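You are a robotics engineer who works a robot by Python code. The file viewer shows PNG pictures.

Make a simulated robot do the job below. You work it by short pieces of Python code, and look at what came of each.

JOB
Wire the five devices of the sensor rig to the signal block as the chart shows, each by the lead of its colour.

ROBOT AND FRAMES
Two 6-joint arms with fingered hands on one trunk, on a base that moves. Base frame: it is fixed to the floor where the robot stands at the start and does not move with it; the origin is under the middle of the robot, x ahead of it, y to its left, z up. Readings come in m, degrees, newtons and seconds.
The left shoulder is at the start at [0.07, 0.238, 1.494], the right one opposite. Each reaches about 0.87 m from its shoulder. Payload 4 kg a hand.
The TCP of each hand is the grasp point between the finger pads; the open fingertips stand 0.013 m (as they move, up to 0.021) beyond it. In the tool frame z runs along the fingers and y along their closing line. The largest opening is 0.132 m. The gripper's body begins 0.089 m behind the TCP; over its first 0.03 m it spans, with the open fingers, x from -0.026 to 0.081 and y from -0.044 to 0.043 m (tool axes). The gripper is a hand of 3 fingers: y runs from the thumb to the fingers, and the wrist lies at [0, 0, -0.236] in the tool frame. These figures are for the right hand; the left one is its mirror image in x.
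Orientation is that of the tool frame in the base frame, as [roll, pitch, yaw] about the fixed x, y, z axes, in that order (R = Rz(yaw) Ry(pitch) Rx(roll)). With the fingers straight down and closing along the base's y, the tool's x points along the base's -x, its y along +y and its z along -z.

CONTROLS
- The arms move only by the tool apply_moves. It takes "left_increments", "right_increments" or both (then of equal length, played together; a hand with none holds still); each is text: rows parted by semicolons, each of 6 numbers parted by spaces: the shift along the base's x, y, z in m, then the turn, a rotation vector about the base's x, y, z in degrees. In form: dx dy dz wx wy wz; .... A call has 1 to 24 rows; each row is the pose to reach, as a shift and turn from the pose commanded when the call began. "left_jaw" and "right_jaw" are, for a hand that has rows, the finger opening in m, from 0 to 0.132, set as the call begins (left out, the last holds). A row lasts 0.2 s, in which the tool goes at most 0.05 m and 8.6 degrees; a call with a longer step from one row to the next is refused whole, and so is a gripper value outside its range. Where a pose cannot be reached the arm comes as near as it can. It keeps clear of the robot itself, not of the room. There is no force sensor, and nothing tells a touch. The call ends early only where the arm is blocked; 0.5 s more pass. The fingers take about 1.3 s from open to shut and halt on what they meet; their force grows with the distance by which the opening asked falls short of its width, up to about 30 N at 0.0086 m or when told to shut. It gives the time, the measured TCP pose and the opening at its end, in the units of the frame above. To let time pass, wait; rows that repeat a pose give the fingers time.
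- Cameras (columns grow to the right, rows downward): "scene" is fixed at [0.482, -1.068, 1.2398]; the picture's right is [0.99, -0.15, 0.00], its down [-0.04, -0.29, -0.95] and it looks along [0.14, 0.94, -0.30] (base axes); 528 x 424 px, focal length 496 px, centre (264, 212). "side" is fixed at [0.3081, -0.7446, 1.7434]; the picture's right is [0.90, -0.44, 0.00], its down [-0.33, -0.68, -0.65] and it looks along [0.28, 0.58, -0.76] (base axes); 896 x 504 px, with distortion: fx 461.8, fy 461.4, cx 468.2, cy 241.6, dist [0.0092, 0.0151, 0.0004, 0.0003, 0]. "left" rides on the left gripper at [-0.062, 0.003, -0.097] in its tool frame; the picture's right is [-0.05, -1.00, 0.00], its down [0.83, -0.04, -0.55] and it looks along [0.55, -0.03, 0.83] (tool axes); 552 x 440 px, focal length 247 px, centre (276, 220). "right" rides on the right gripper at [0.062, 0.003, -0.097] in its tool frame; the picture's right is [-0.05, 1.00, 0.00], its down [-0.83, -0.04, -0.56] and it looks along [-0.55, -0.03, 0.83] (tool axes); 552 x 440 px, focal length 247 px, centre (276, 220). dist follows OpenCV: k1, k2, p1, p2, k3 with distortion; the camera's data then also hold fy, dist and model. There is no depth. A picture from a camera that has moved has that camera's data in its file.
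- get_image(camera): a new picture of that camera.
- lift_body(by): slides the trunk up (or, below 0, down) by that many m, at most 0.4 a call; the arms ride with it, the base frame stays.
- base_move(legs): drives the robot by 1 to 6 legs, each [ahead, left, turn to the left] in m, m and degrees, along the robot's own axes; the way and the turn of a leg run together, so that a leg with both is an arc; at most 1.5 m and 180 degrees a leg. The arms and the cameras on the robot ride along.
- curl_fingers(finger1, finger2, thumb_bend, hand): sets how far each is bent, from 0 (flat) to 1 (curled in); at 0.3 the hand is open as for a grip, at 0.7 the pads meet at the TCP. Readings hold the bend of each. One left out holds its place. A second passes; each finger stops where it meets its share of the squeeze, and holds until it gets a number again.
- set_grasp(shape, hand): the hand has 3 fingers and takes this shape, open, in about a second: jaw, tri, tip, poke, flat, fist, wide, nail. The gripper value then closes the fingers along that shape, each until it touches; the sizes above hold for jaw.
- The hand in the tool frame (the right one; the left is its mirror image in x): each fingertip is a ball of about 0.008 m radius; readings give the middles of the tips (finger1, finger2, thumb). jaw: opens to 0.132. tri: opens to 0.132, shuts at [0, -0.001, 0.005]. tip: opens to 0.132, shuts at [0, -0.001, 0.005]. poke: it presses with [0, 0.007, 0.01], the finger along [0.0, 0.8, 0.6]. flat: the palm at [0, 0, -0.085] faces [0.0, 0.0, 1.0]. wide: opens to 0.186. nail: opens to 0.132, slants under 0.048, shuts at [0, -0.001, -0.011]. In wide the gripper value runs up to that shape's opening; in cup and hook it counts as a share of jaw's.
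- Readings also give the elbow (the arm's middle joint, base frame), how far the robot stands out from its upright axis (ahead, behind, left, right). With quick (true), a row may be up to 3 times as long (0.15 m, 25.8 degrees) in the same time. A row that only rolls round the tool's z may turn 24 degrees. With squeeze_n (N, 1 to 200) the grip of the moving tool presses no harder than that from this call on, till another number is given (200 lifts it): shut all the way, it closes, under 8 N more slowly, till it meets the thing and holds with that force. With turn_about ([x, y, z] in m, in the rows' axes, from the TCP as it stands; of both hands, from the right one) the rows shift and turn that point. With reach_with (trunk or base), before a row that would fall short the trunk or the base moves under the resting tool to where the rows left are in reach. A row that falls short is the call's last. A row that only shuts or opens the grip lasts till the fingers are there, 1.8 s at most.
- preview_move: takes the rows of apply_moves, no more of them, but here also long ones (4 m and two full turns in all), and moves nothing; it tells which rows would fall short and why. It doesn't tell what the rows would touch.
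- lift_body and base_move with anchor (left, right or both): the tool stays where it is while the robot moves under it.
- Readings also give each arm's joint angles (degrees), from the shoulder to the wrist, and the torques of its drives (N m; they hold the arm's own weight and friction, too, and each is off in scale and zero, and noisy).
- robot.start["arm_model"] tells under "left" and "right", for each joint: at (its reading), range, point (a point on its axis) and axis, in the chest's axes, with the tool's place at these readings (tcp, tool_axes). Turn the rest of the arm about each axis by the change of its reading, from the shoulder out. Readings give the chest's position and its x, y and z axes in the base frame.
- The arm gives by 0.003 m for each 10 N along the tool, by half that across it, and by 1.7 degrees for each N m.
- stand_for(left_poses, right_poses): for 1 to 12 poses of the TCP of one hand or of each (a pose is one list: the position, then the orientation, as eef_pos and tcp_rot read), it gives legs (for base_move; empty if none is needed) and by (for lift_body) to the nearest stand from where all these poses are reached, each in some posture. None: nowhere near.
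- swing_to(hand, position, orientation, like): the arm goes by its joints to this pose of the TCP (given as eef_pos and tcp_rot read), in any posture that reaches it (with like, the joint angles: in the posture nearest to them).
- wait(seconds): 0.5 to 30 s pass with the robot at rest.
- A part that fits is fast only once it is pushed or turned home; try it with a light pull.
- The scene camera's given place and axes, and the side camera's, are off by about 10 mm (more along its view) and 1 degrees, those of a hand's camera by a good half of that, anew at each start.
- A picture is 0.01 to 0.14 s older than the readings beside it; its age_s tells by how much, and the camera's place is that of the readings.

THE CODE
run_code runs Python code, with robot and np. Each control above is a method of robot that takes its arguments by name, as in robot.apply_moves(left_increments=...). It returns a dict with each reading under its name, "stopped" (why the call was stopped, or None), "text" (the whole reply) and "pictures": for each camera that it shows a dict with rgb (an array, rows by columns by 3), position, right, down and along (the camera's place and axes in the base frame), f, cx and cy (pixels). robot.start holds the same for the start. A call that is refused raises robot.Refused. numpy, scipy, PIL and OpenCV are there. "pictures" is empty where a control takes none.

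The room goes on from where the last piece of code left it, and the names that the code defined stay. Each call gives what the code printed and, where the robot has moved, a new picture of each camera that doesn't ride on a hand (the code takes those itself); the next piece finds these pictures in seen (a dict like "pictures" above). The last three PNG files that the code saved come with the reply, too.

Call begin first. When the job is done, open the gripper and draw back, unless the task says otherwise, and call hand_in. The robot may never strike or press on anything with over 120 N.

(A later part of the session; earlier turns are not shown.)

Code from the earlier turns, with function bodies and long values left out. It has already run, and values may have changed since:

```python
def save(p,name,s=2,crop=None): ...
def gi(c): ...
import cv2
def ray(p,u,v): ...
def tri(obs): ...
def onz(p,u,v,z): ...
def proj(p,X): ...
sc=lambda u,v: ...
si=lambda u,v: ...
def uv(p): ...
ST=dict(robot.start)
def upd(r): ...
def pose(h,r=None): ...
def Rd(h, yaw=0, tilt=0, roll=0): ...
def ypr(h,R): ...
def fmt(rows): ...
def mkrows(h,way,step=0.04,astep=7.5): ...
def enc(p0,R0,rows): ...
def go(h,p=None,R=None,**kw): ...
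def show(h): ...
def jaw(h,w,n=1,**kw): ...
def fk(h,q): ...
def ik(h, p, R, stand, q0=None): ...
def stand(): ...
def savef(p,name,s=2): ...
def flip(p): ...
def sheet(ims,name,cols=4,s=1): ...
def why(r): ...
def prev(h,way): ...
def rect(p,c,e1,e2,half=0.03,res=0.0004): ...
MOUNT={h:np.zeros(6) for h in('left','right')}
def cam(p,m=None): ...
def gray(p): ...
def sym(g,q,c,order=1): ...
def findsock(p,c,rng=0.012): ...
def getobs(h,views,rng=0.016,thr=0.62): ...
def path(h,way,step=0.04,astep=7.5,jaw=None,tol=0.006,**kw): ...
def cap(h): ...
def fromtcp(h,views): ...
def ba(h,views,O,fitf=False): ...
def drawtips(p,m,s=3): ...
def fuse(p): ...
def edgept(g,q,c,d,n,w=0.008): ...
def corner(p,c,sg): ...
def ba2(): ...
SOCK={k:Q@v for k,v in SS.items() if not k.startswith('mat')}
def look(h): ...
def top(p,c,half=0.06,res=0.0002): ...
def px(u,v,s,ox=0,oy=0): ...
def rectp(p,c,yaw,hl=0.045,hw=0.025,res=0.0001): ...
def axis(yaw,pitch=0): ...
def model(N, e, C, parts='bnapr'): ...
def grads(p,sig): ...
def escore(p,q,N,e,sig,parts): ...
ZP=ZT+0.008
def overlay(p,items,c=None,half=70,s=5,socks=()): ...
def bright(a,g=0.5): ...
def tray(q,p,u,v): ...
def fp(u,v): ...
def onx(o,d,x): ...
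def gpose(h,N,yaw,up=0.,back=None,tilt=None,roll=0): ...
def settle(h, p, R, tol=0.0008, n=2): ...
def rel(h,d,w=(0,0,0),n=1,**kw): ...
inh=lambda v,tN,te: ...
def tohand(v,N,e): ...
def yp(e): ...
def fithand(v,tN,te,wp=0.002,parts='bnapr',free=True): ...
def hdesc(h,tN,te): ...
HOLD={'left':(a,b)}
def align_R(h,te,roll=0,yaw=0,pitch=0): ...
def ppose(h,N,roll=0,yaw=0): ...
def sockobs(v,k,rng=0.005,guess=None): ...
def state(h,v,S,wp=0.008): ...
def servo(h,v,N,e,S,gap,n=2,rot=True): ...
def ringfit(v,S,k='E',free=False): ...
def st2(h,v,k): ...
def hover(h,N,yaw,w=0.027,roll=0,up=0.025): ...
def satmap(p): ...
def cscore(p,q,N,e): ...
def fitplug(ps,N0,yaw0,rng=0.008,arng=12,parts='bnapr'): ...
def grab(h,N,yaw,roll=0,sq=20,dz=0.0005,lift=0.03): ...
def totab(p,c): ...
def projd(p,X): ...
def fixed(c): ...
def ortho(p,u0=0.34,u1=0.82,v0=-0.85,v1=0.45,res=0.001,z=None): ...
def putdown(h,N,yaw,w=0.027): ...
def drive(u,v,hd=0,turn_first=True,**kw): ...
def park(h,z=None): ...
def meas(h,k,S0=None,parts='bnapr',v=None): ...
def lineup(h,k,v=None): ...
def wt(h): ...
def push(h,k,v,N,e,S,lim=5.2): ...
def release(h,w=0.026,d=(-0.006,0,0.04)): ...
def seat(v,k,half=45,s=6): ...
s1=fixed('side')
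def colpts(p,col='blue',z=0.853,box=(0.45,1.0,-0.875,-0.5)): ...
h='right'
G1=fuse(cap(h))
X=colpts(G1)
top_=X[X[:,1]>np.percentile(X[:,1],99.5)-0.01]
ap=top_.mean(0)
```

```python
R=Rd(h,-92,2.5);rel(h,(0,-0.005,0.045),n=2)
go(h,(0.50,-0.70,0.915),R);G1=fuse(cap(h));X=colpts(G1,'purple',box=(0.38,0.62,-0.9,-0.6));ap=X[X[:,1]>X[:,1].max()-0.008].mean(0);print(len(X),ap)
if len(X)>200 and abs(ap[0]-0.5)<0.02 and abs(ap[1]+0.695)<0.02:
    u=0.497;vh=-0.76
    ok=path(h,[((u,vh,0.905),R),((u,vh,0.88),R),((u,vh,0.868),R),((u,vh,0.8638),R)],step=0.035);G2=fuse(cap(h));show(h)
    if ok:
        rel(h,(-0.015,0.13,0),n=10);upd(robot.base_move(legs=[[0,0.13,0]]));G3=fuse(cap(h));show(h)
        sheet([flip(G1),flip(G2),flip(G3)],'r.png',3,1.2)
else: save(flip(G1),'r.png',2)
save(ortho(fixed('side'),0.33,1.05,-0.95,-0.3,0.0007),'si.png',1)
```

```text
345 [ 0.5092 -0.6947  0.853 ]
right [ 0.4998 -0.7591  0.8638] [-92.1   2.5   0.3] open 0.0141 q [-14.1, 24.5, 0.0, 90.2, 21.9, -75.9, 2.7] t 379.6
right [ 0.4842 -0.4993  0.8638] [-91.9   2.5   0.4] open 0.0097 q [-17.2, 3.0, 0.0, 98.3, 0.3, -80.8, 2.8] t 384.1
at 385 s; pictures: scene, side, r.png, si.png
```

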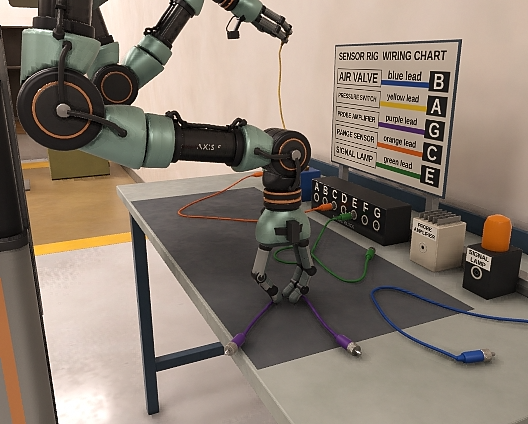

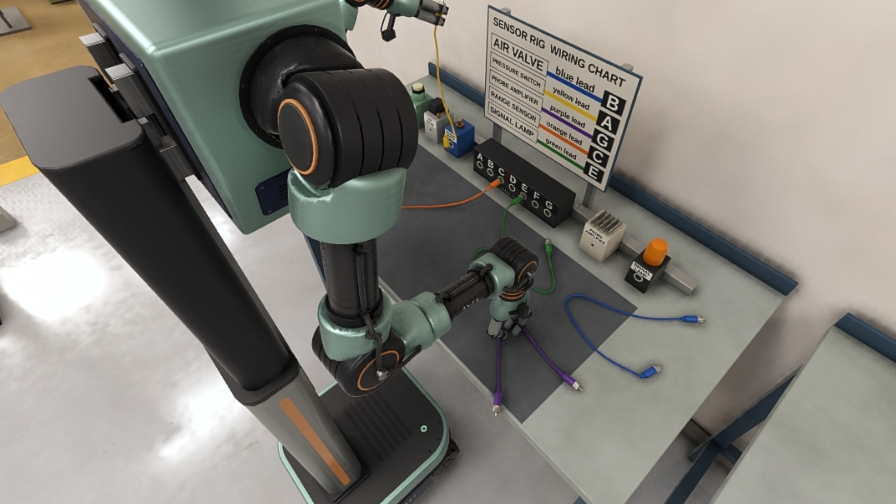

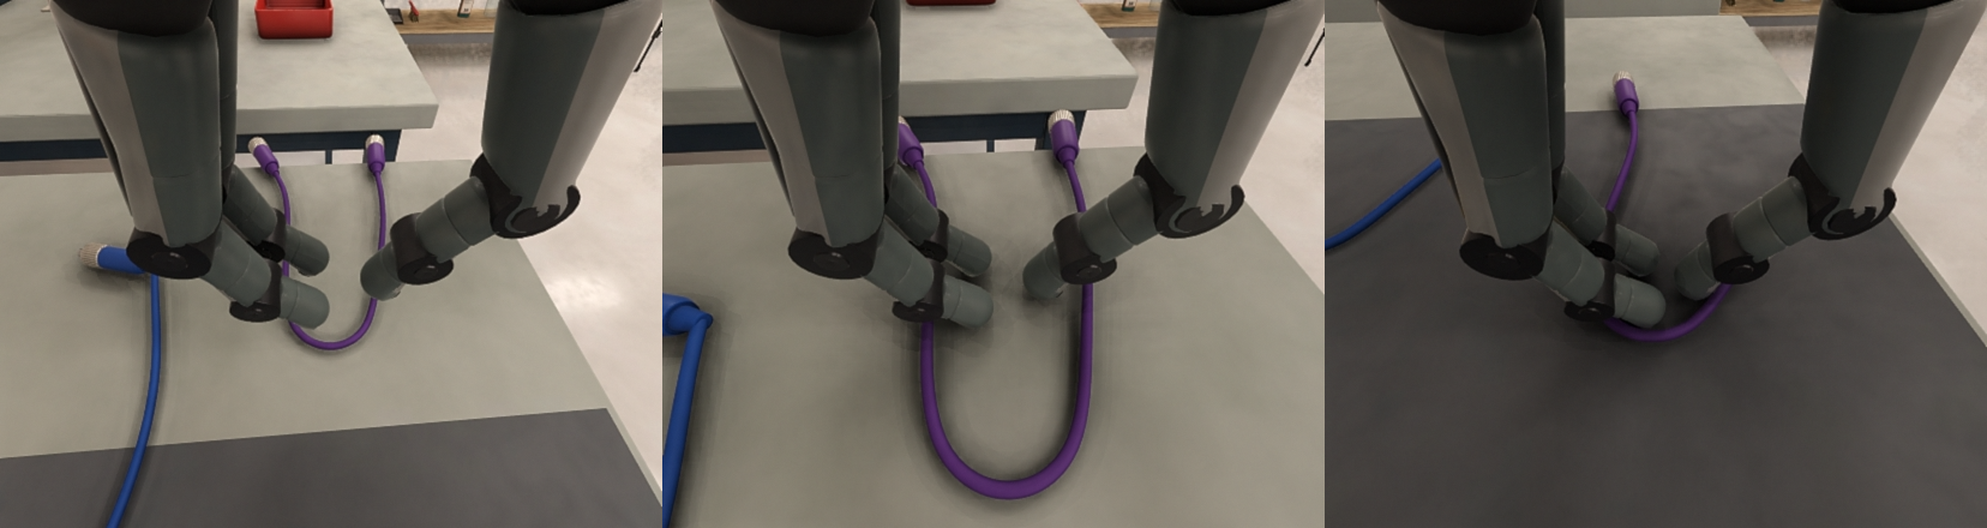

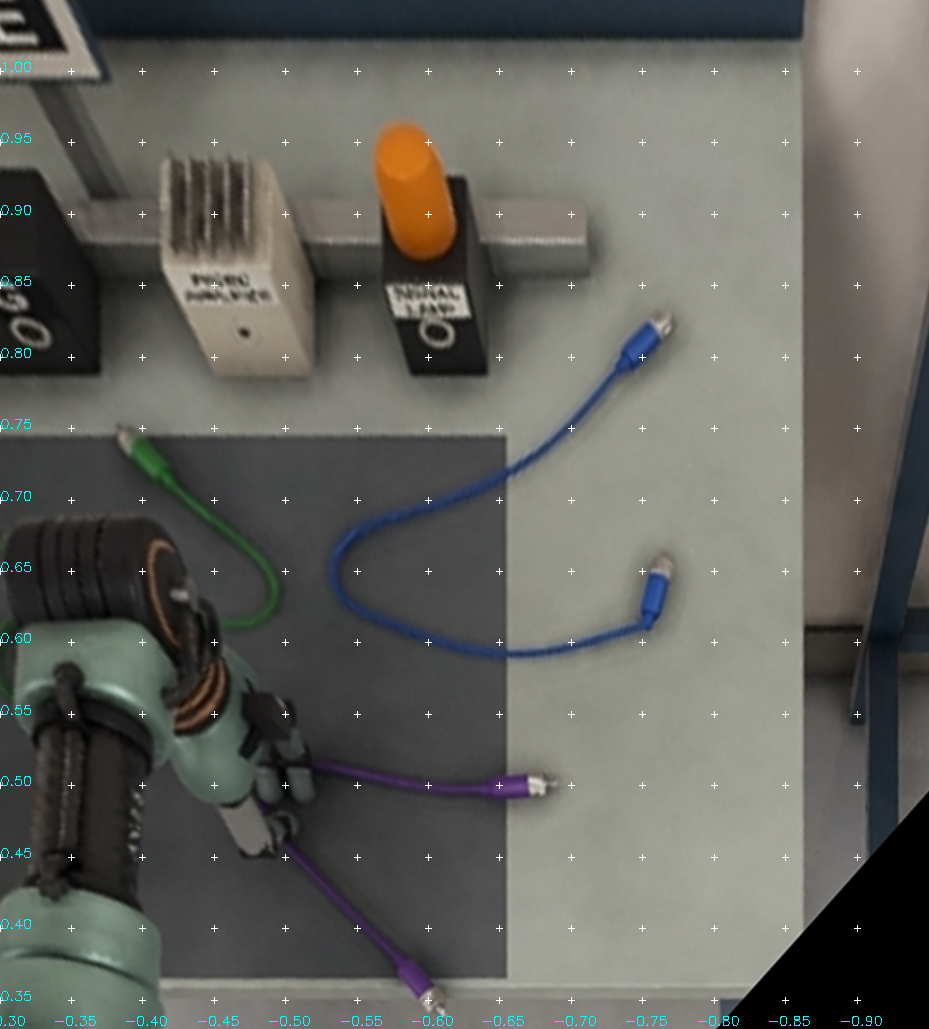

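```python
rel(h,(0.08,0.05,0),n=6);a=fixed('side');G3=fuse(cap(h));show(h)
upd(robot.wait(seconds=2));b=fixed('side')
sheet([ortho(x,0.3,0.9,-0.9,-0.3,0.0007) for x in(a,b)],'si.png',2,1);save(flip(cap(h)),'r.png',2)
```

```text
right [ 0.5649 -0.4502  0.8638] [-91.9   2.5   0.3] open 0.0092 q [-3.0, -5.2, 0.0, 85.4, -7.8, -82.3, 2.7] t 390.2
at 394 s; pictures: scene, side, si.png, r.png
```

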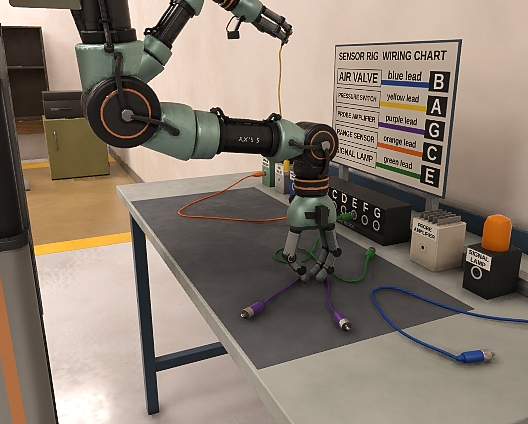

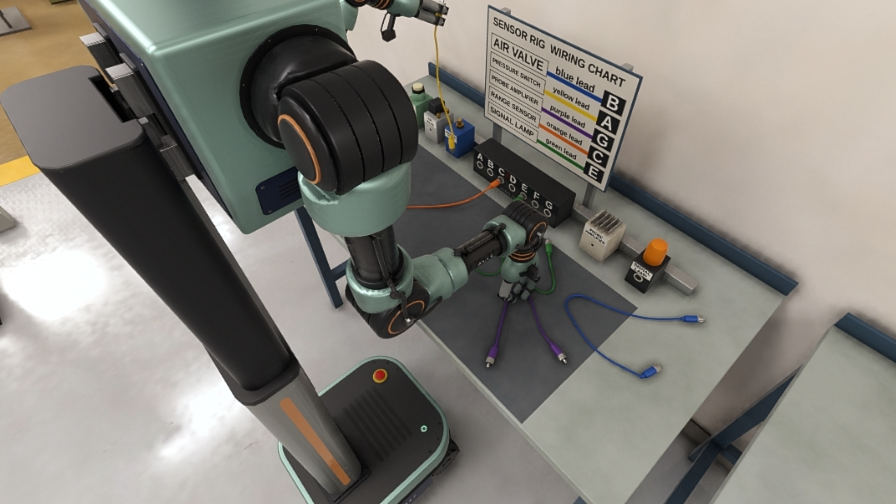

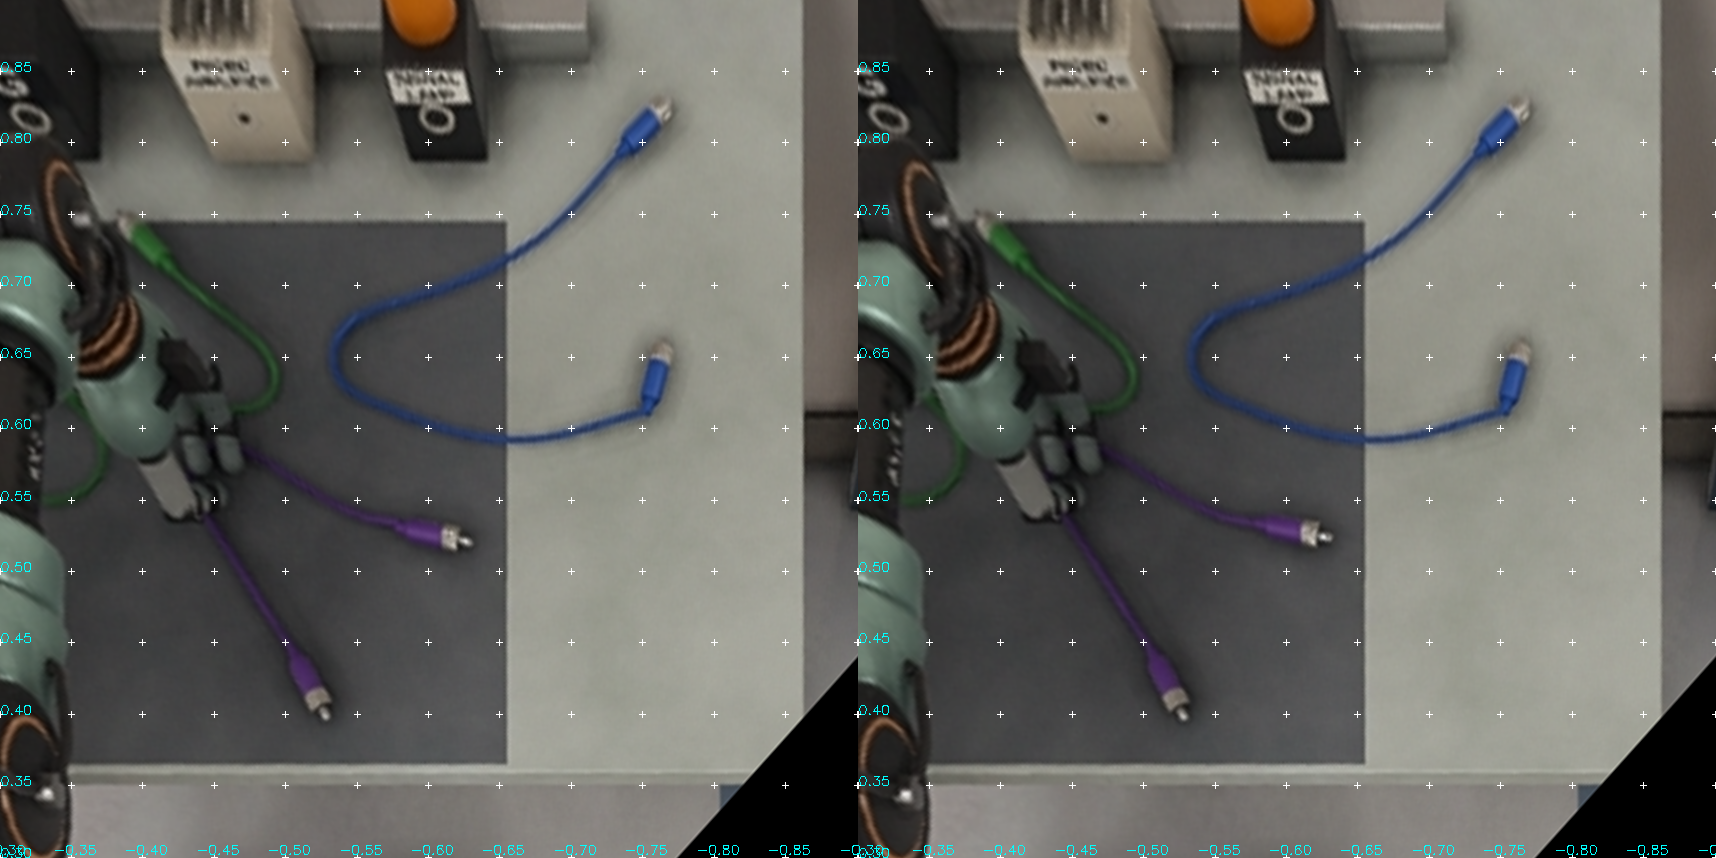

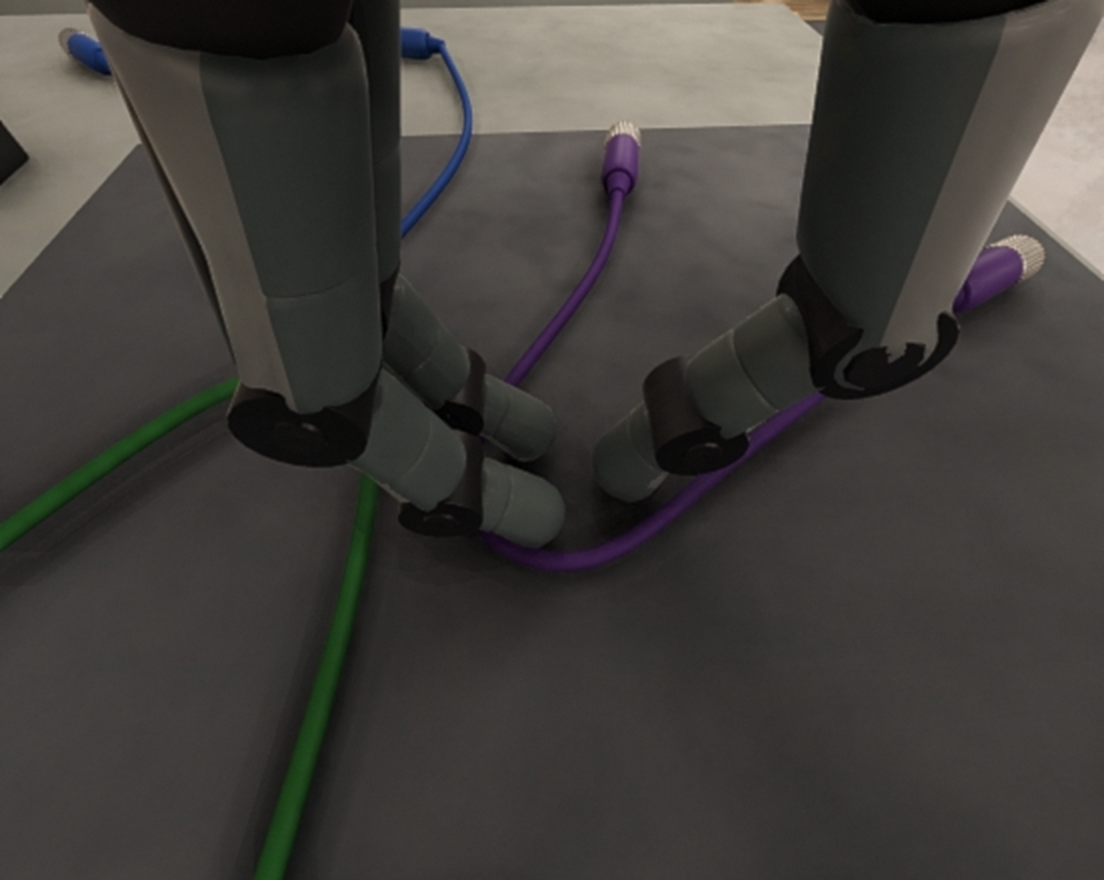

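```python
rel(h,(-0.003,-0.006,0.002),n=2);rel(h,(0,0,0.04),n=5);upd(robot.wait(seconds=2));a=fixed('side');upd(robot.wait(seconds=3));b=fixed('side')
sheet([ortho(x,0.3,0.9,-0.9,-0.3,0.0007) for x in(a,b)],'si.png',2,1);show('left')
v=fuse(cap('left'));a_,b_,s=fithand(v,*HOLD['left'],wp=0.008);print(hdesc('left',a_,b_),s);save(overlay(v,[inh(v,a_,b_)]),'l.png',1)
```

```text
left [0.7405 0.0132 1.2916] [ 2.3 60.2  0.1] open 0.0093 q [8.1, 1.4, 0.0, 133.9, -1.2, -81.8, -87.6] t 405.4
(array([ 23.8,   1.1, -10.4]), array([ 2.8, -0.9])) 0.5004596615145206
at 407 s; pictures: scene, side, si.png, l.png
```

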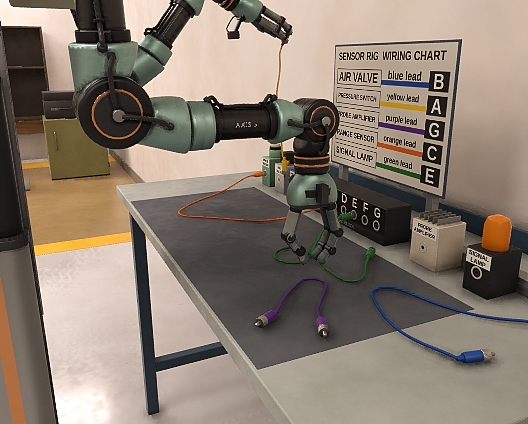

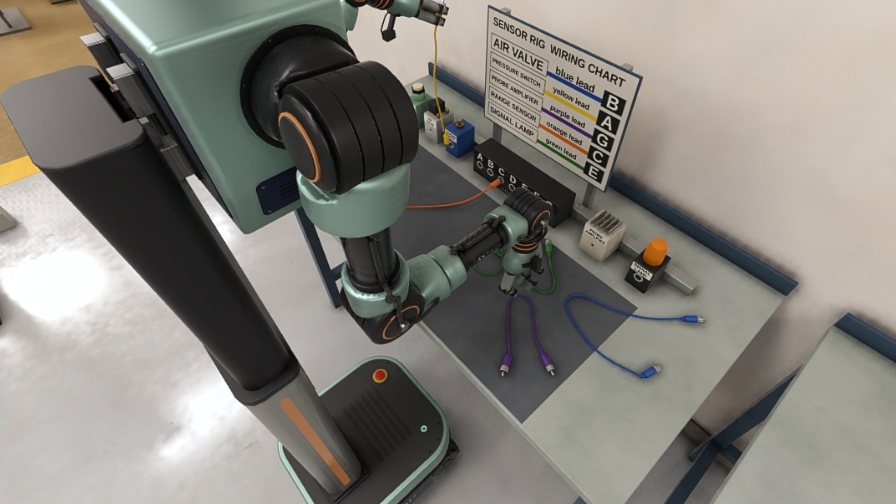

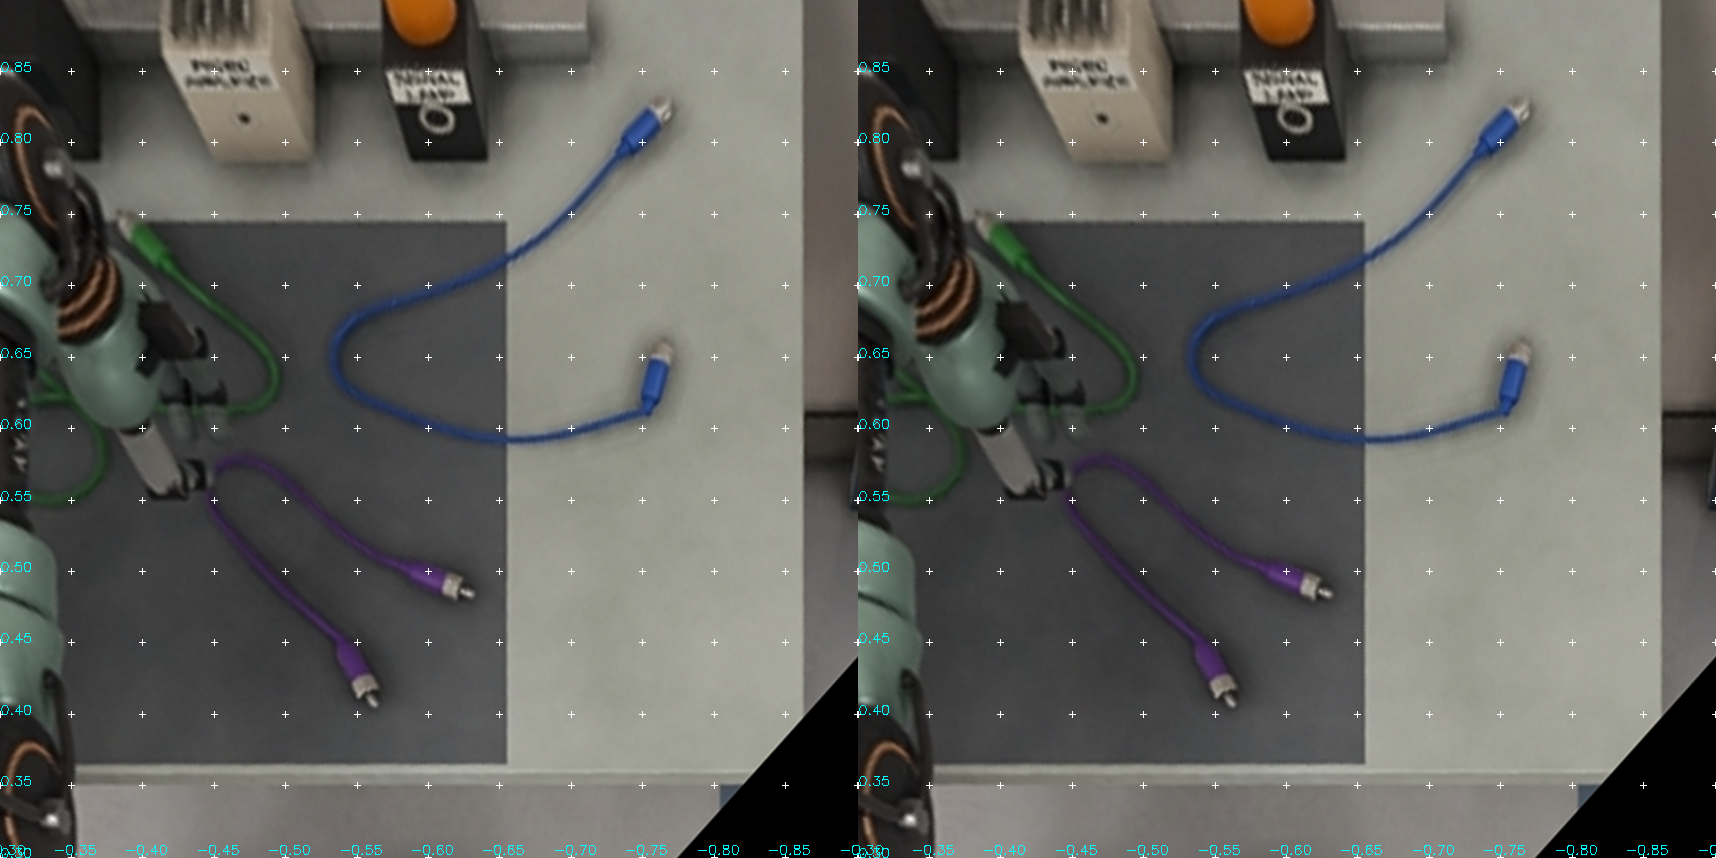

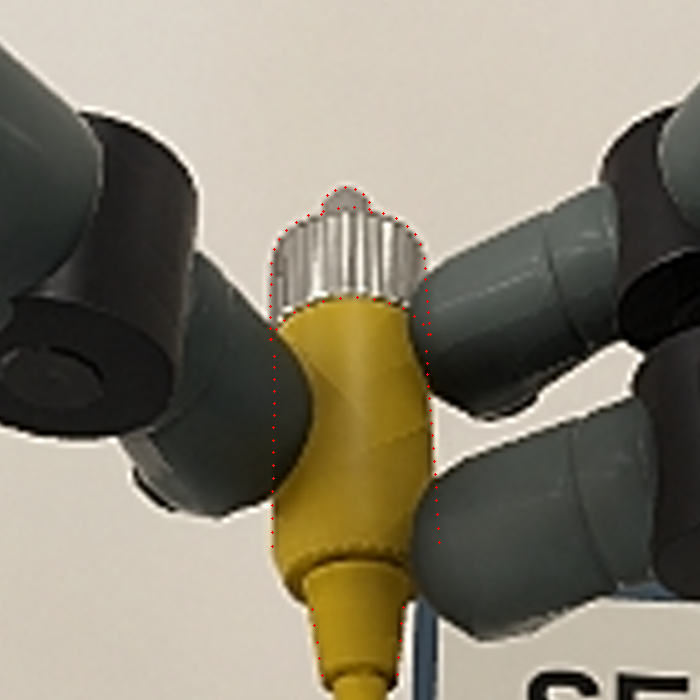

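```python
h='left'
path(h,[((0.745,0.0,1.25),Rd(h,0,52))],jaw=0.0,squeeze_n=12,step=0.015)
ok=path(h,[((0.70,0.01,1.20),Rd(h,0,45)),((0.63,0.03,1.11),Rd(h,0,32)),((0.61,0.08,1.01),Rd(h,0,15))],step=0.02,astep=4);a=fixed('scene');show(h)
go('right',(0.65,-0.51,1.04),Rd('right',-45,4),jaw=0.08,astep=8.3)
upd(robot.lift_body(by=-0.076))
go(h,(0.68,0.09,0.91),Rd(h,0,3),step=0.025);v=look(h);a_,b_,s=fithand(v,*HOLD['left'],wp=0.002);print(hdesc('left',a_,b_),s,ST['left_opening'])
save(flip(v),'l.png',2);sheet([x['rgb'][120:260,160:360] for x in(a,fixed('scene'))],'sc.png',2,4)
```

```text
left [0.6092 0.08   1.0087] [-0.2 14.7  0.1] open 0.0102 q [-6.7, 19.9, 0.0, 112.0, 18.4, -89.3, -82.8] t 415.8
(array([22.6,  1.6, -9.5]), array([ 3.6, -1.6])) 0.37455392049577785 0.009
at 421 s; pictures: scene, side, l.png, sc.png
```

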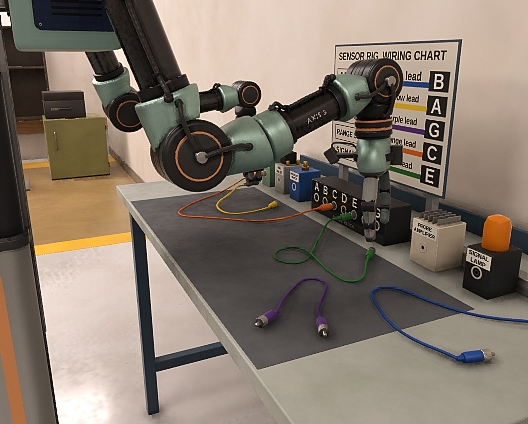

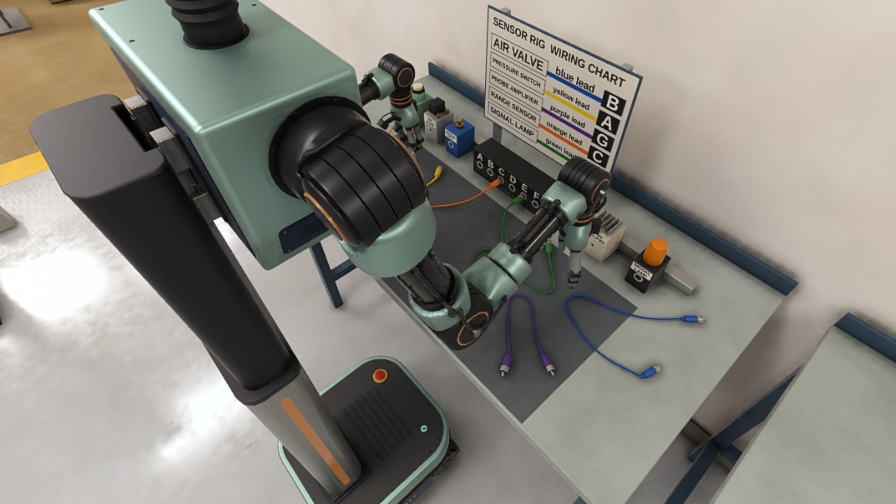

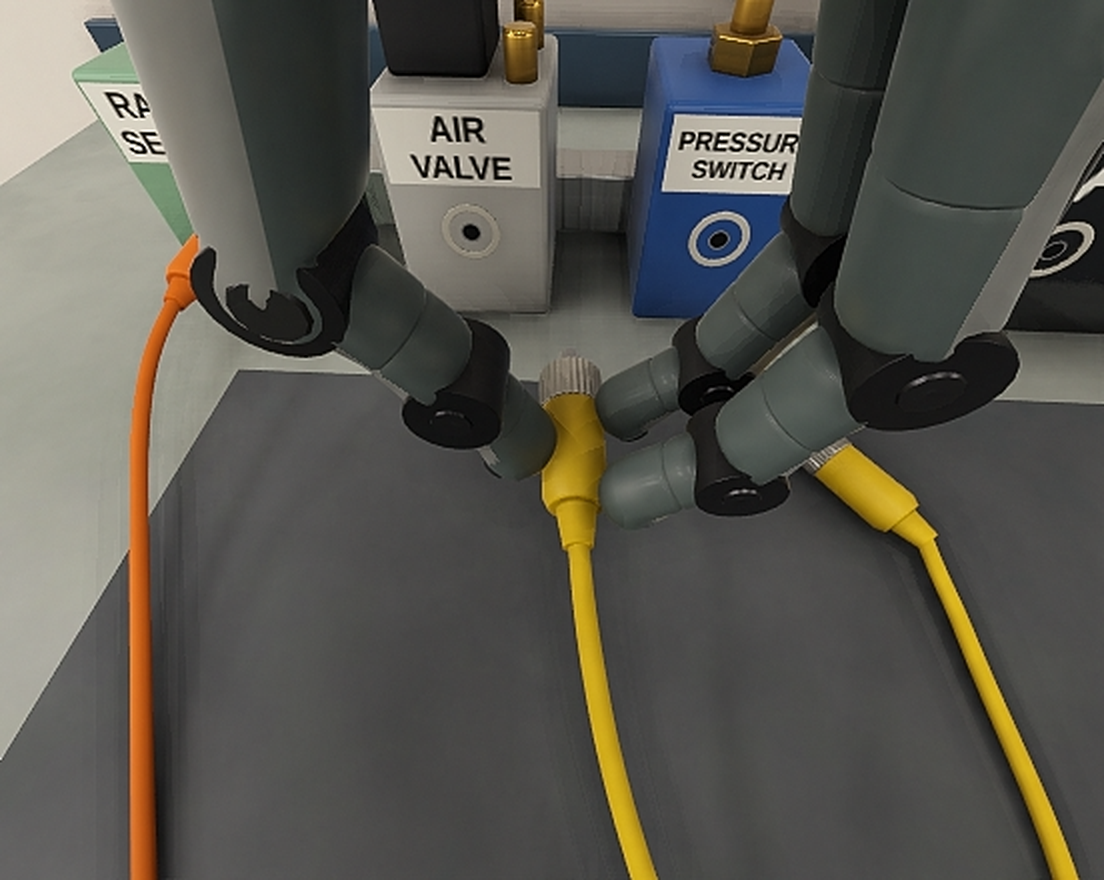

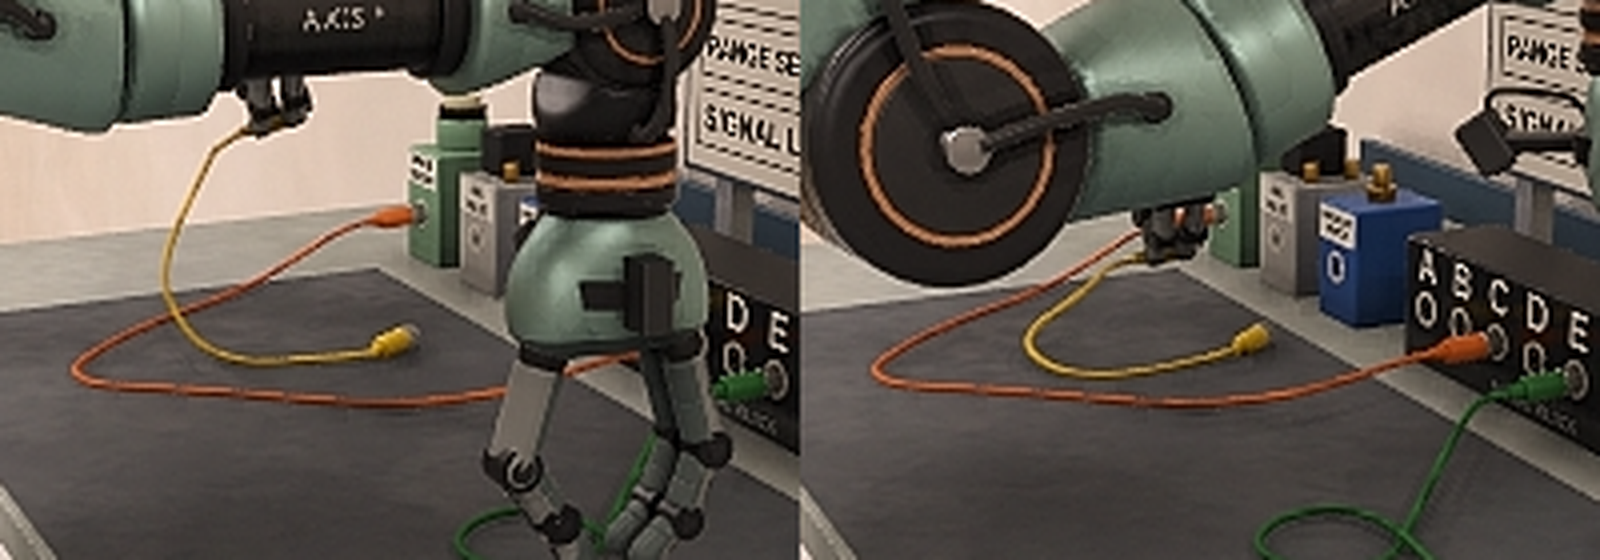

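```python
N0=np.array([0.725,0.085,ZP]);p,R=gpose(h,N0,-3,0.02);go(h,p,R,step=0.02)
v=look(h);p,R=gpose(h,N0,-3,0.003);rel(h,p-v['tp'],n=4);jaw(h,0.026,n=3);v=look(h)
N,yaw,s=fitplug([v],N0,0,0.006,6);print(N,yaw,s)
v=grab(h,N,yaw,sq=26)
if v is not None and ST['left_opening']>0.008:
    a_,b_=HOLD[h];B=Rd(h);HOLD[h]=(a_,B.T@axis(yp(B@b_)[0],-2))
    drive(0.19,-0.22,0)
    p,R=ppose(h,SOCK['press']-[0.04,0,0]);go(h,p,R,step=0.02);v=look(h);save(flip(v),'l.png',2)
    x=lineup(h,'press',v)
```

```text
[0.725  0.0879 0.8574] -10.467349032909066 0.6909283075200436
low fit [0.724  0.0869 0.8574] -10.5 0.72 [15.55, 2.53, -0.17, 5.51, -0.01, 0.41, -0.28]
down err [0.8 0.5 0.8] plug (array([23.5,  0.8, -8.2]), array([ 0.1, -2.4])) 0.72 [15.07, 3.02, -0.42, 5.06, -0.04, 0.42, -0.28]
shut (array([25. ,  1.9, -8.5]), array([ 6.5, -0.6])) 0.49 0.0111 [[-0.0121, 0.014, 0.0039], [0.0116, 0.0118, 0.0052], [-0.0005, -0.0122, 0.0031]]
lifted (array([24.7,  1.9, -8.6]), array([ 6.5, -0.9])) 0.39 0.0111 [[-0.0121, 0.014, 0.0039], [0.0116, 0.0118, 0.0052], [-0.0005, -0.0122, 0.0031]]
stand [ 0.1905 -0.2216  0.1578  1.4191]
 ring [-1.4 -0.1] 7.1 hand [24.8  1.9 -8.5] [ 6.1 -1. ] 0.45 | nut-sock [-40.6  -1.   -0.6] [-0.7  1.3] | open 0.0106 tq 15.81 5.52 -0.02 0.41
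 ring [-0.1  0.3] 6.3 hand [24.8  1.9 -8.3] [ 6.2 -0.6] 0.49 | nut-sock [-22.5   0.1   0.7] [0.4 0.3] | open 0.0106 tq 16.75 5.73 -0.04 0.33
 ring [-0.3 -0.4] 5.6 hand [24.7  1.9 -8.4] [ 6.2 -0.9] 0.47 | nut-sock [-13.5   1.1   0.9] [0.3 0.1] | open 0.0106 tq 17.33 5.34 -0.03 0.41
 ring [ 1.2 -0.2] 5.4 hand [24.8  1.9 -8.3] [ 6.1 -0.6] 0.47 | nut-sock [-14.5   0.3   2.3] [0.3 0.4] | open 0.0106 tq 17.17 5.81 -0.05 0.38
at 441 s; pictures: scene, side, g.png, l.png
```

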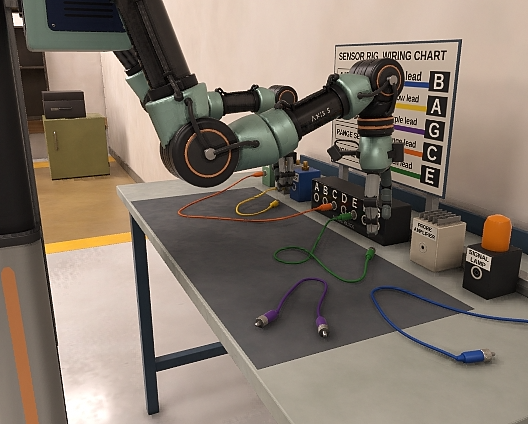

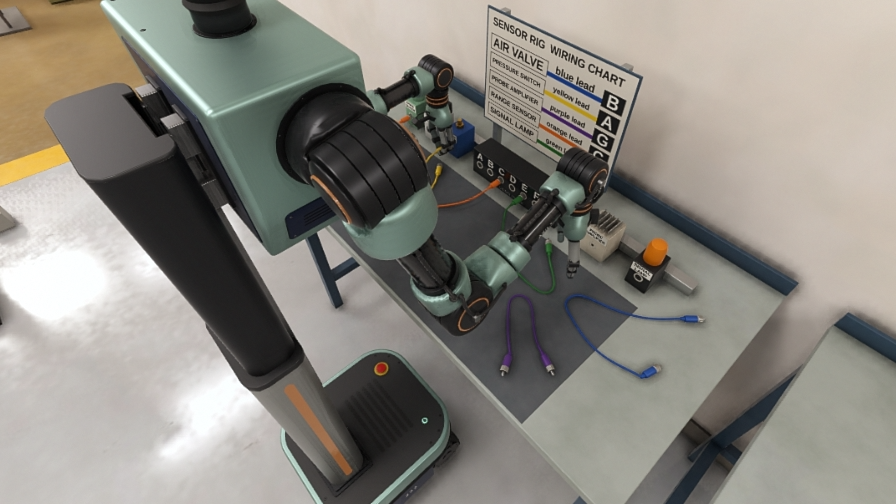

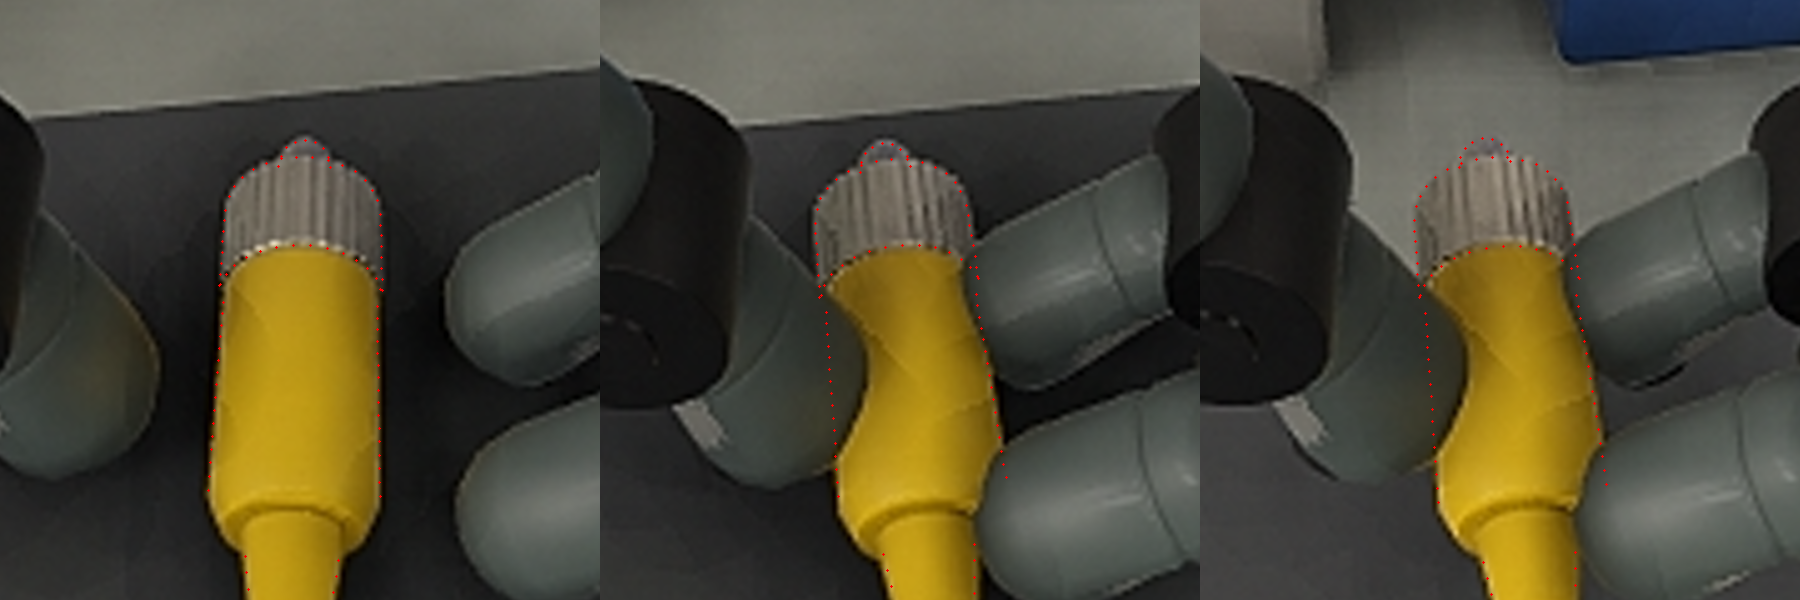

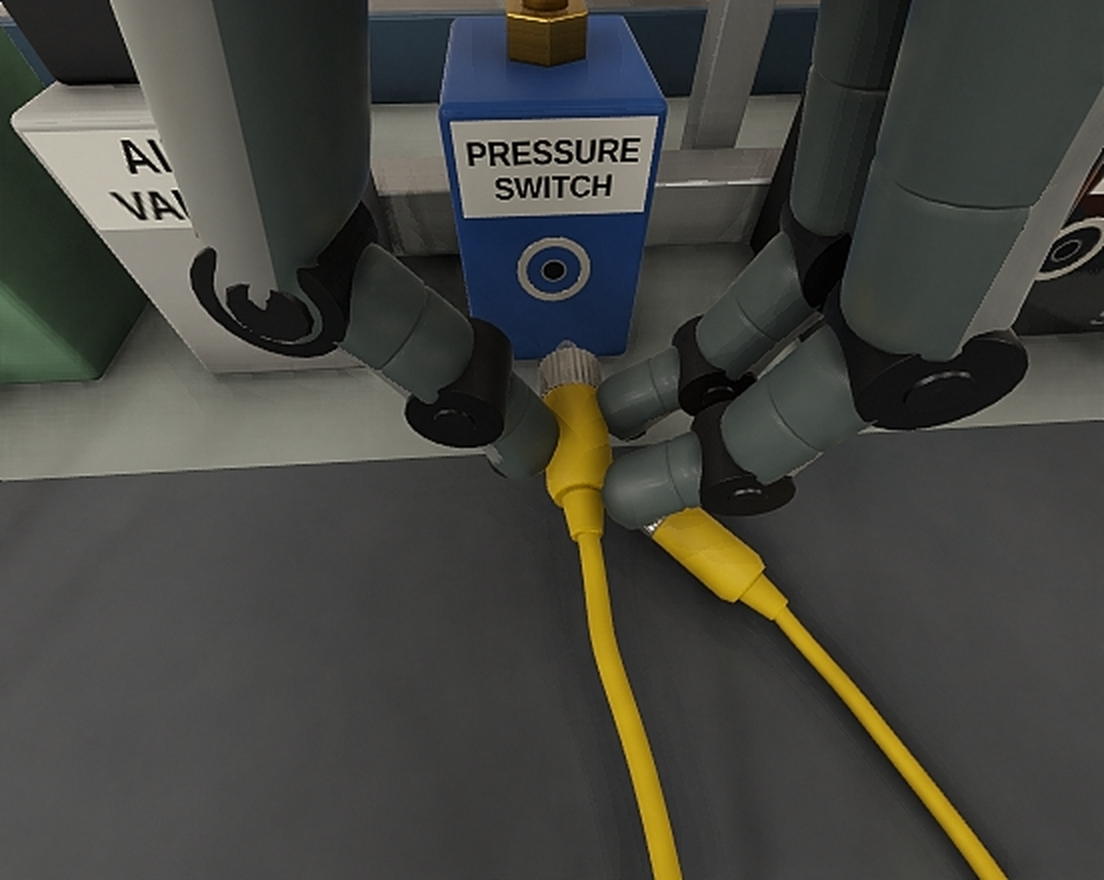

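```python
rel(h,(0.001,0,-0.0007));x=meas(h,'press')
ok=push(h,'press',*x)
if ok:
    release(h);go(h,(0.69,0.0,0.95),Rd(h,10,3),jaw=0.08);G1=look(h);save(flip(G1),'l.png',2);save(ortho(G1,0.58,0.8,-0.12,0.15,0.0003),'l2.png',1)
```

```text
ring [ 0.2 -0. ] 5.3 hand [24.7  1.9 -8.4] [ 6.1 -1.1] 0.46 | nut-sock [-12.    0.1   0.9] [ 0.3 -0.1] | open 0.0106 tq 17.25 5.63 -0.03 0.4
 ring [ 0.6 -0.4] 5.3 hand [24.4  2.  -8.5] [ 6.4 -1.4] 0.46 | nut-sock [-7.1  0.1  0.3] [ 0.6 -0.6] | open 0.0106 tq 19.86 6.47 -0.06 1.34
 ring [-0.6  0.2] 4.9 hand [24.3  2.1 -8.4] [ 6.8 -1.1] 0.44 | nut-sock [-4.9 -0.1 -0. ] [ 0.9 -0.6] | open 0.0107 tq 23.06 7.61 -0.04 2.54
 ring [-1.4  0. ] 5.0 hand [24.4  2.3 -8.2] [ 7.  -0.5] 0.45 | nut-sock [-1.8 -0.1 -2. ] [ 1.2 -0.2] | open 0.011 tq 25.62 8.05 0.0 3.88
 ring [ 0.1 -0.5] 4.2 hand [24.5  3.  -8.7] [ 7.5 -1.4] 0.41 | nut-sock [ 1.6  0.7 -1.5] [ 1.6 -1. ] | open 0.0111 tq 24.63 8.19 0.03 3.39
 ring [ 0.2 -0.3] 4.1 hand [24.4  2.6 -8.3] [ 7.  -0.7] 0.41 | nut-sock [ 1.   0.4 -0.6] [ 1.1 -0.4] | open 0.0111 tq 25.8 8.19 0.04 4.0
over 0.007545566276544506
 ring [ 0.6 -1.3] 3.9 hand [24.6  3.  -8.7] [ 7.5 -1.6] 0.41 | nut-sock [ 0.7  0.8 -0.6] [ 1.6 -0.9] | open 0.0111 tq 20.38 6.59 -0.09 1.27
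 ring [ 1.3 -0.8] 3.6 hand [24.6  2.6 -8.5] [ 6.8 -1.2] 0.40 | nut-sock [-0.2  0.5  0.6] [ 0.9 -0.2] | open 0.0111 tq 17.03 5.73 -0.15 -0.47
unloaded -0.72
HOME
at 457 s; pictures: scene, side, g.png, l.png, l2.png
```

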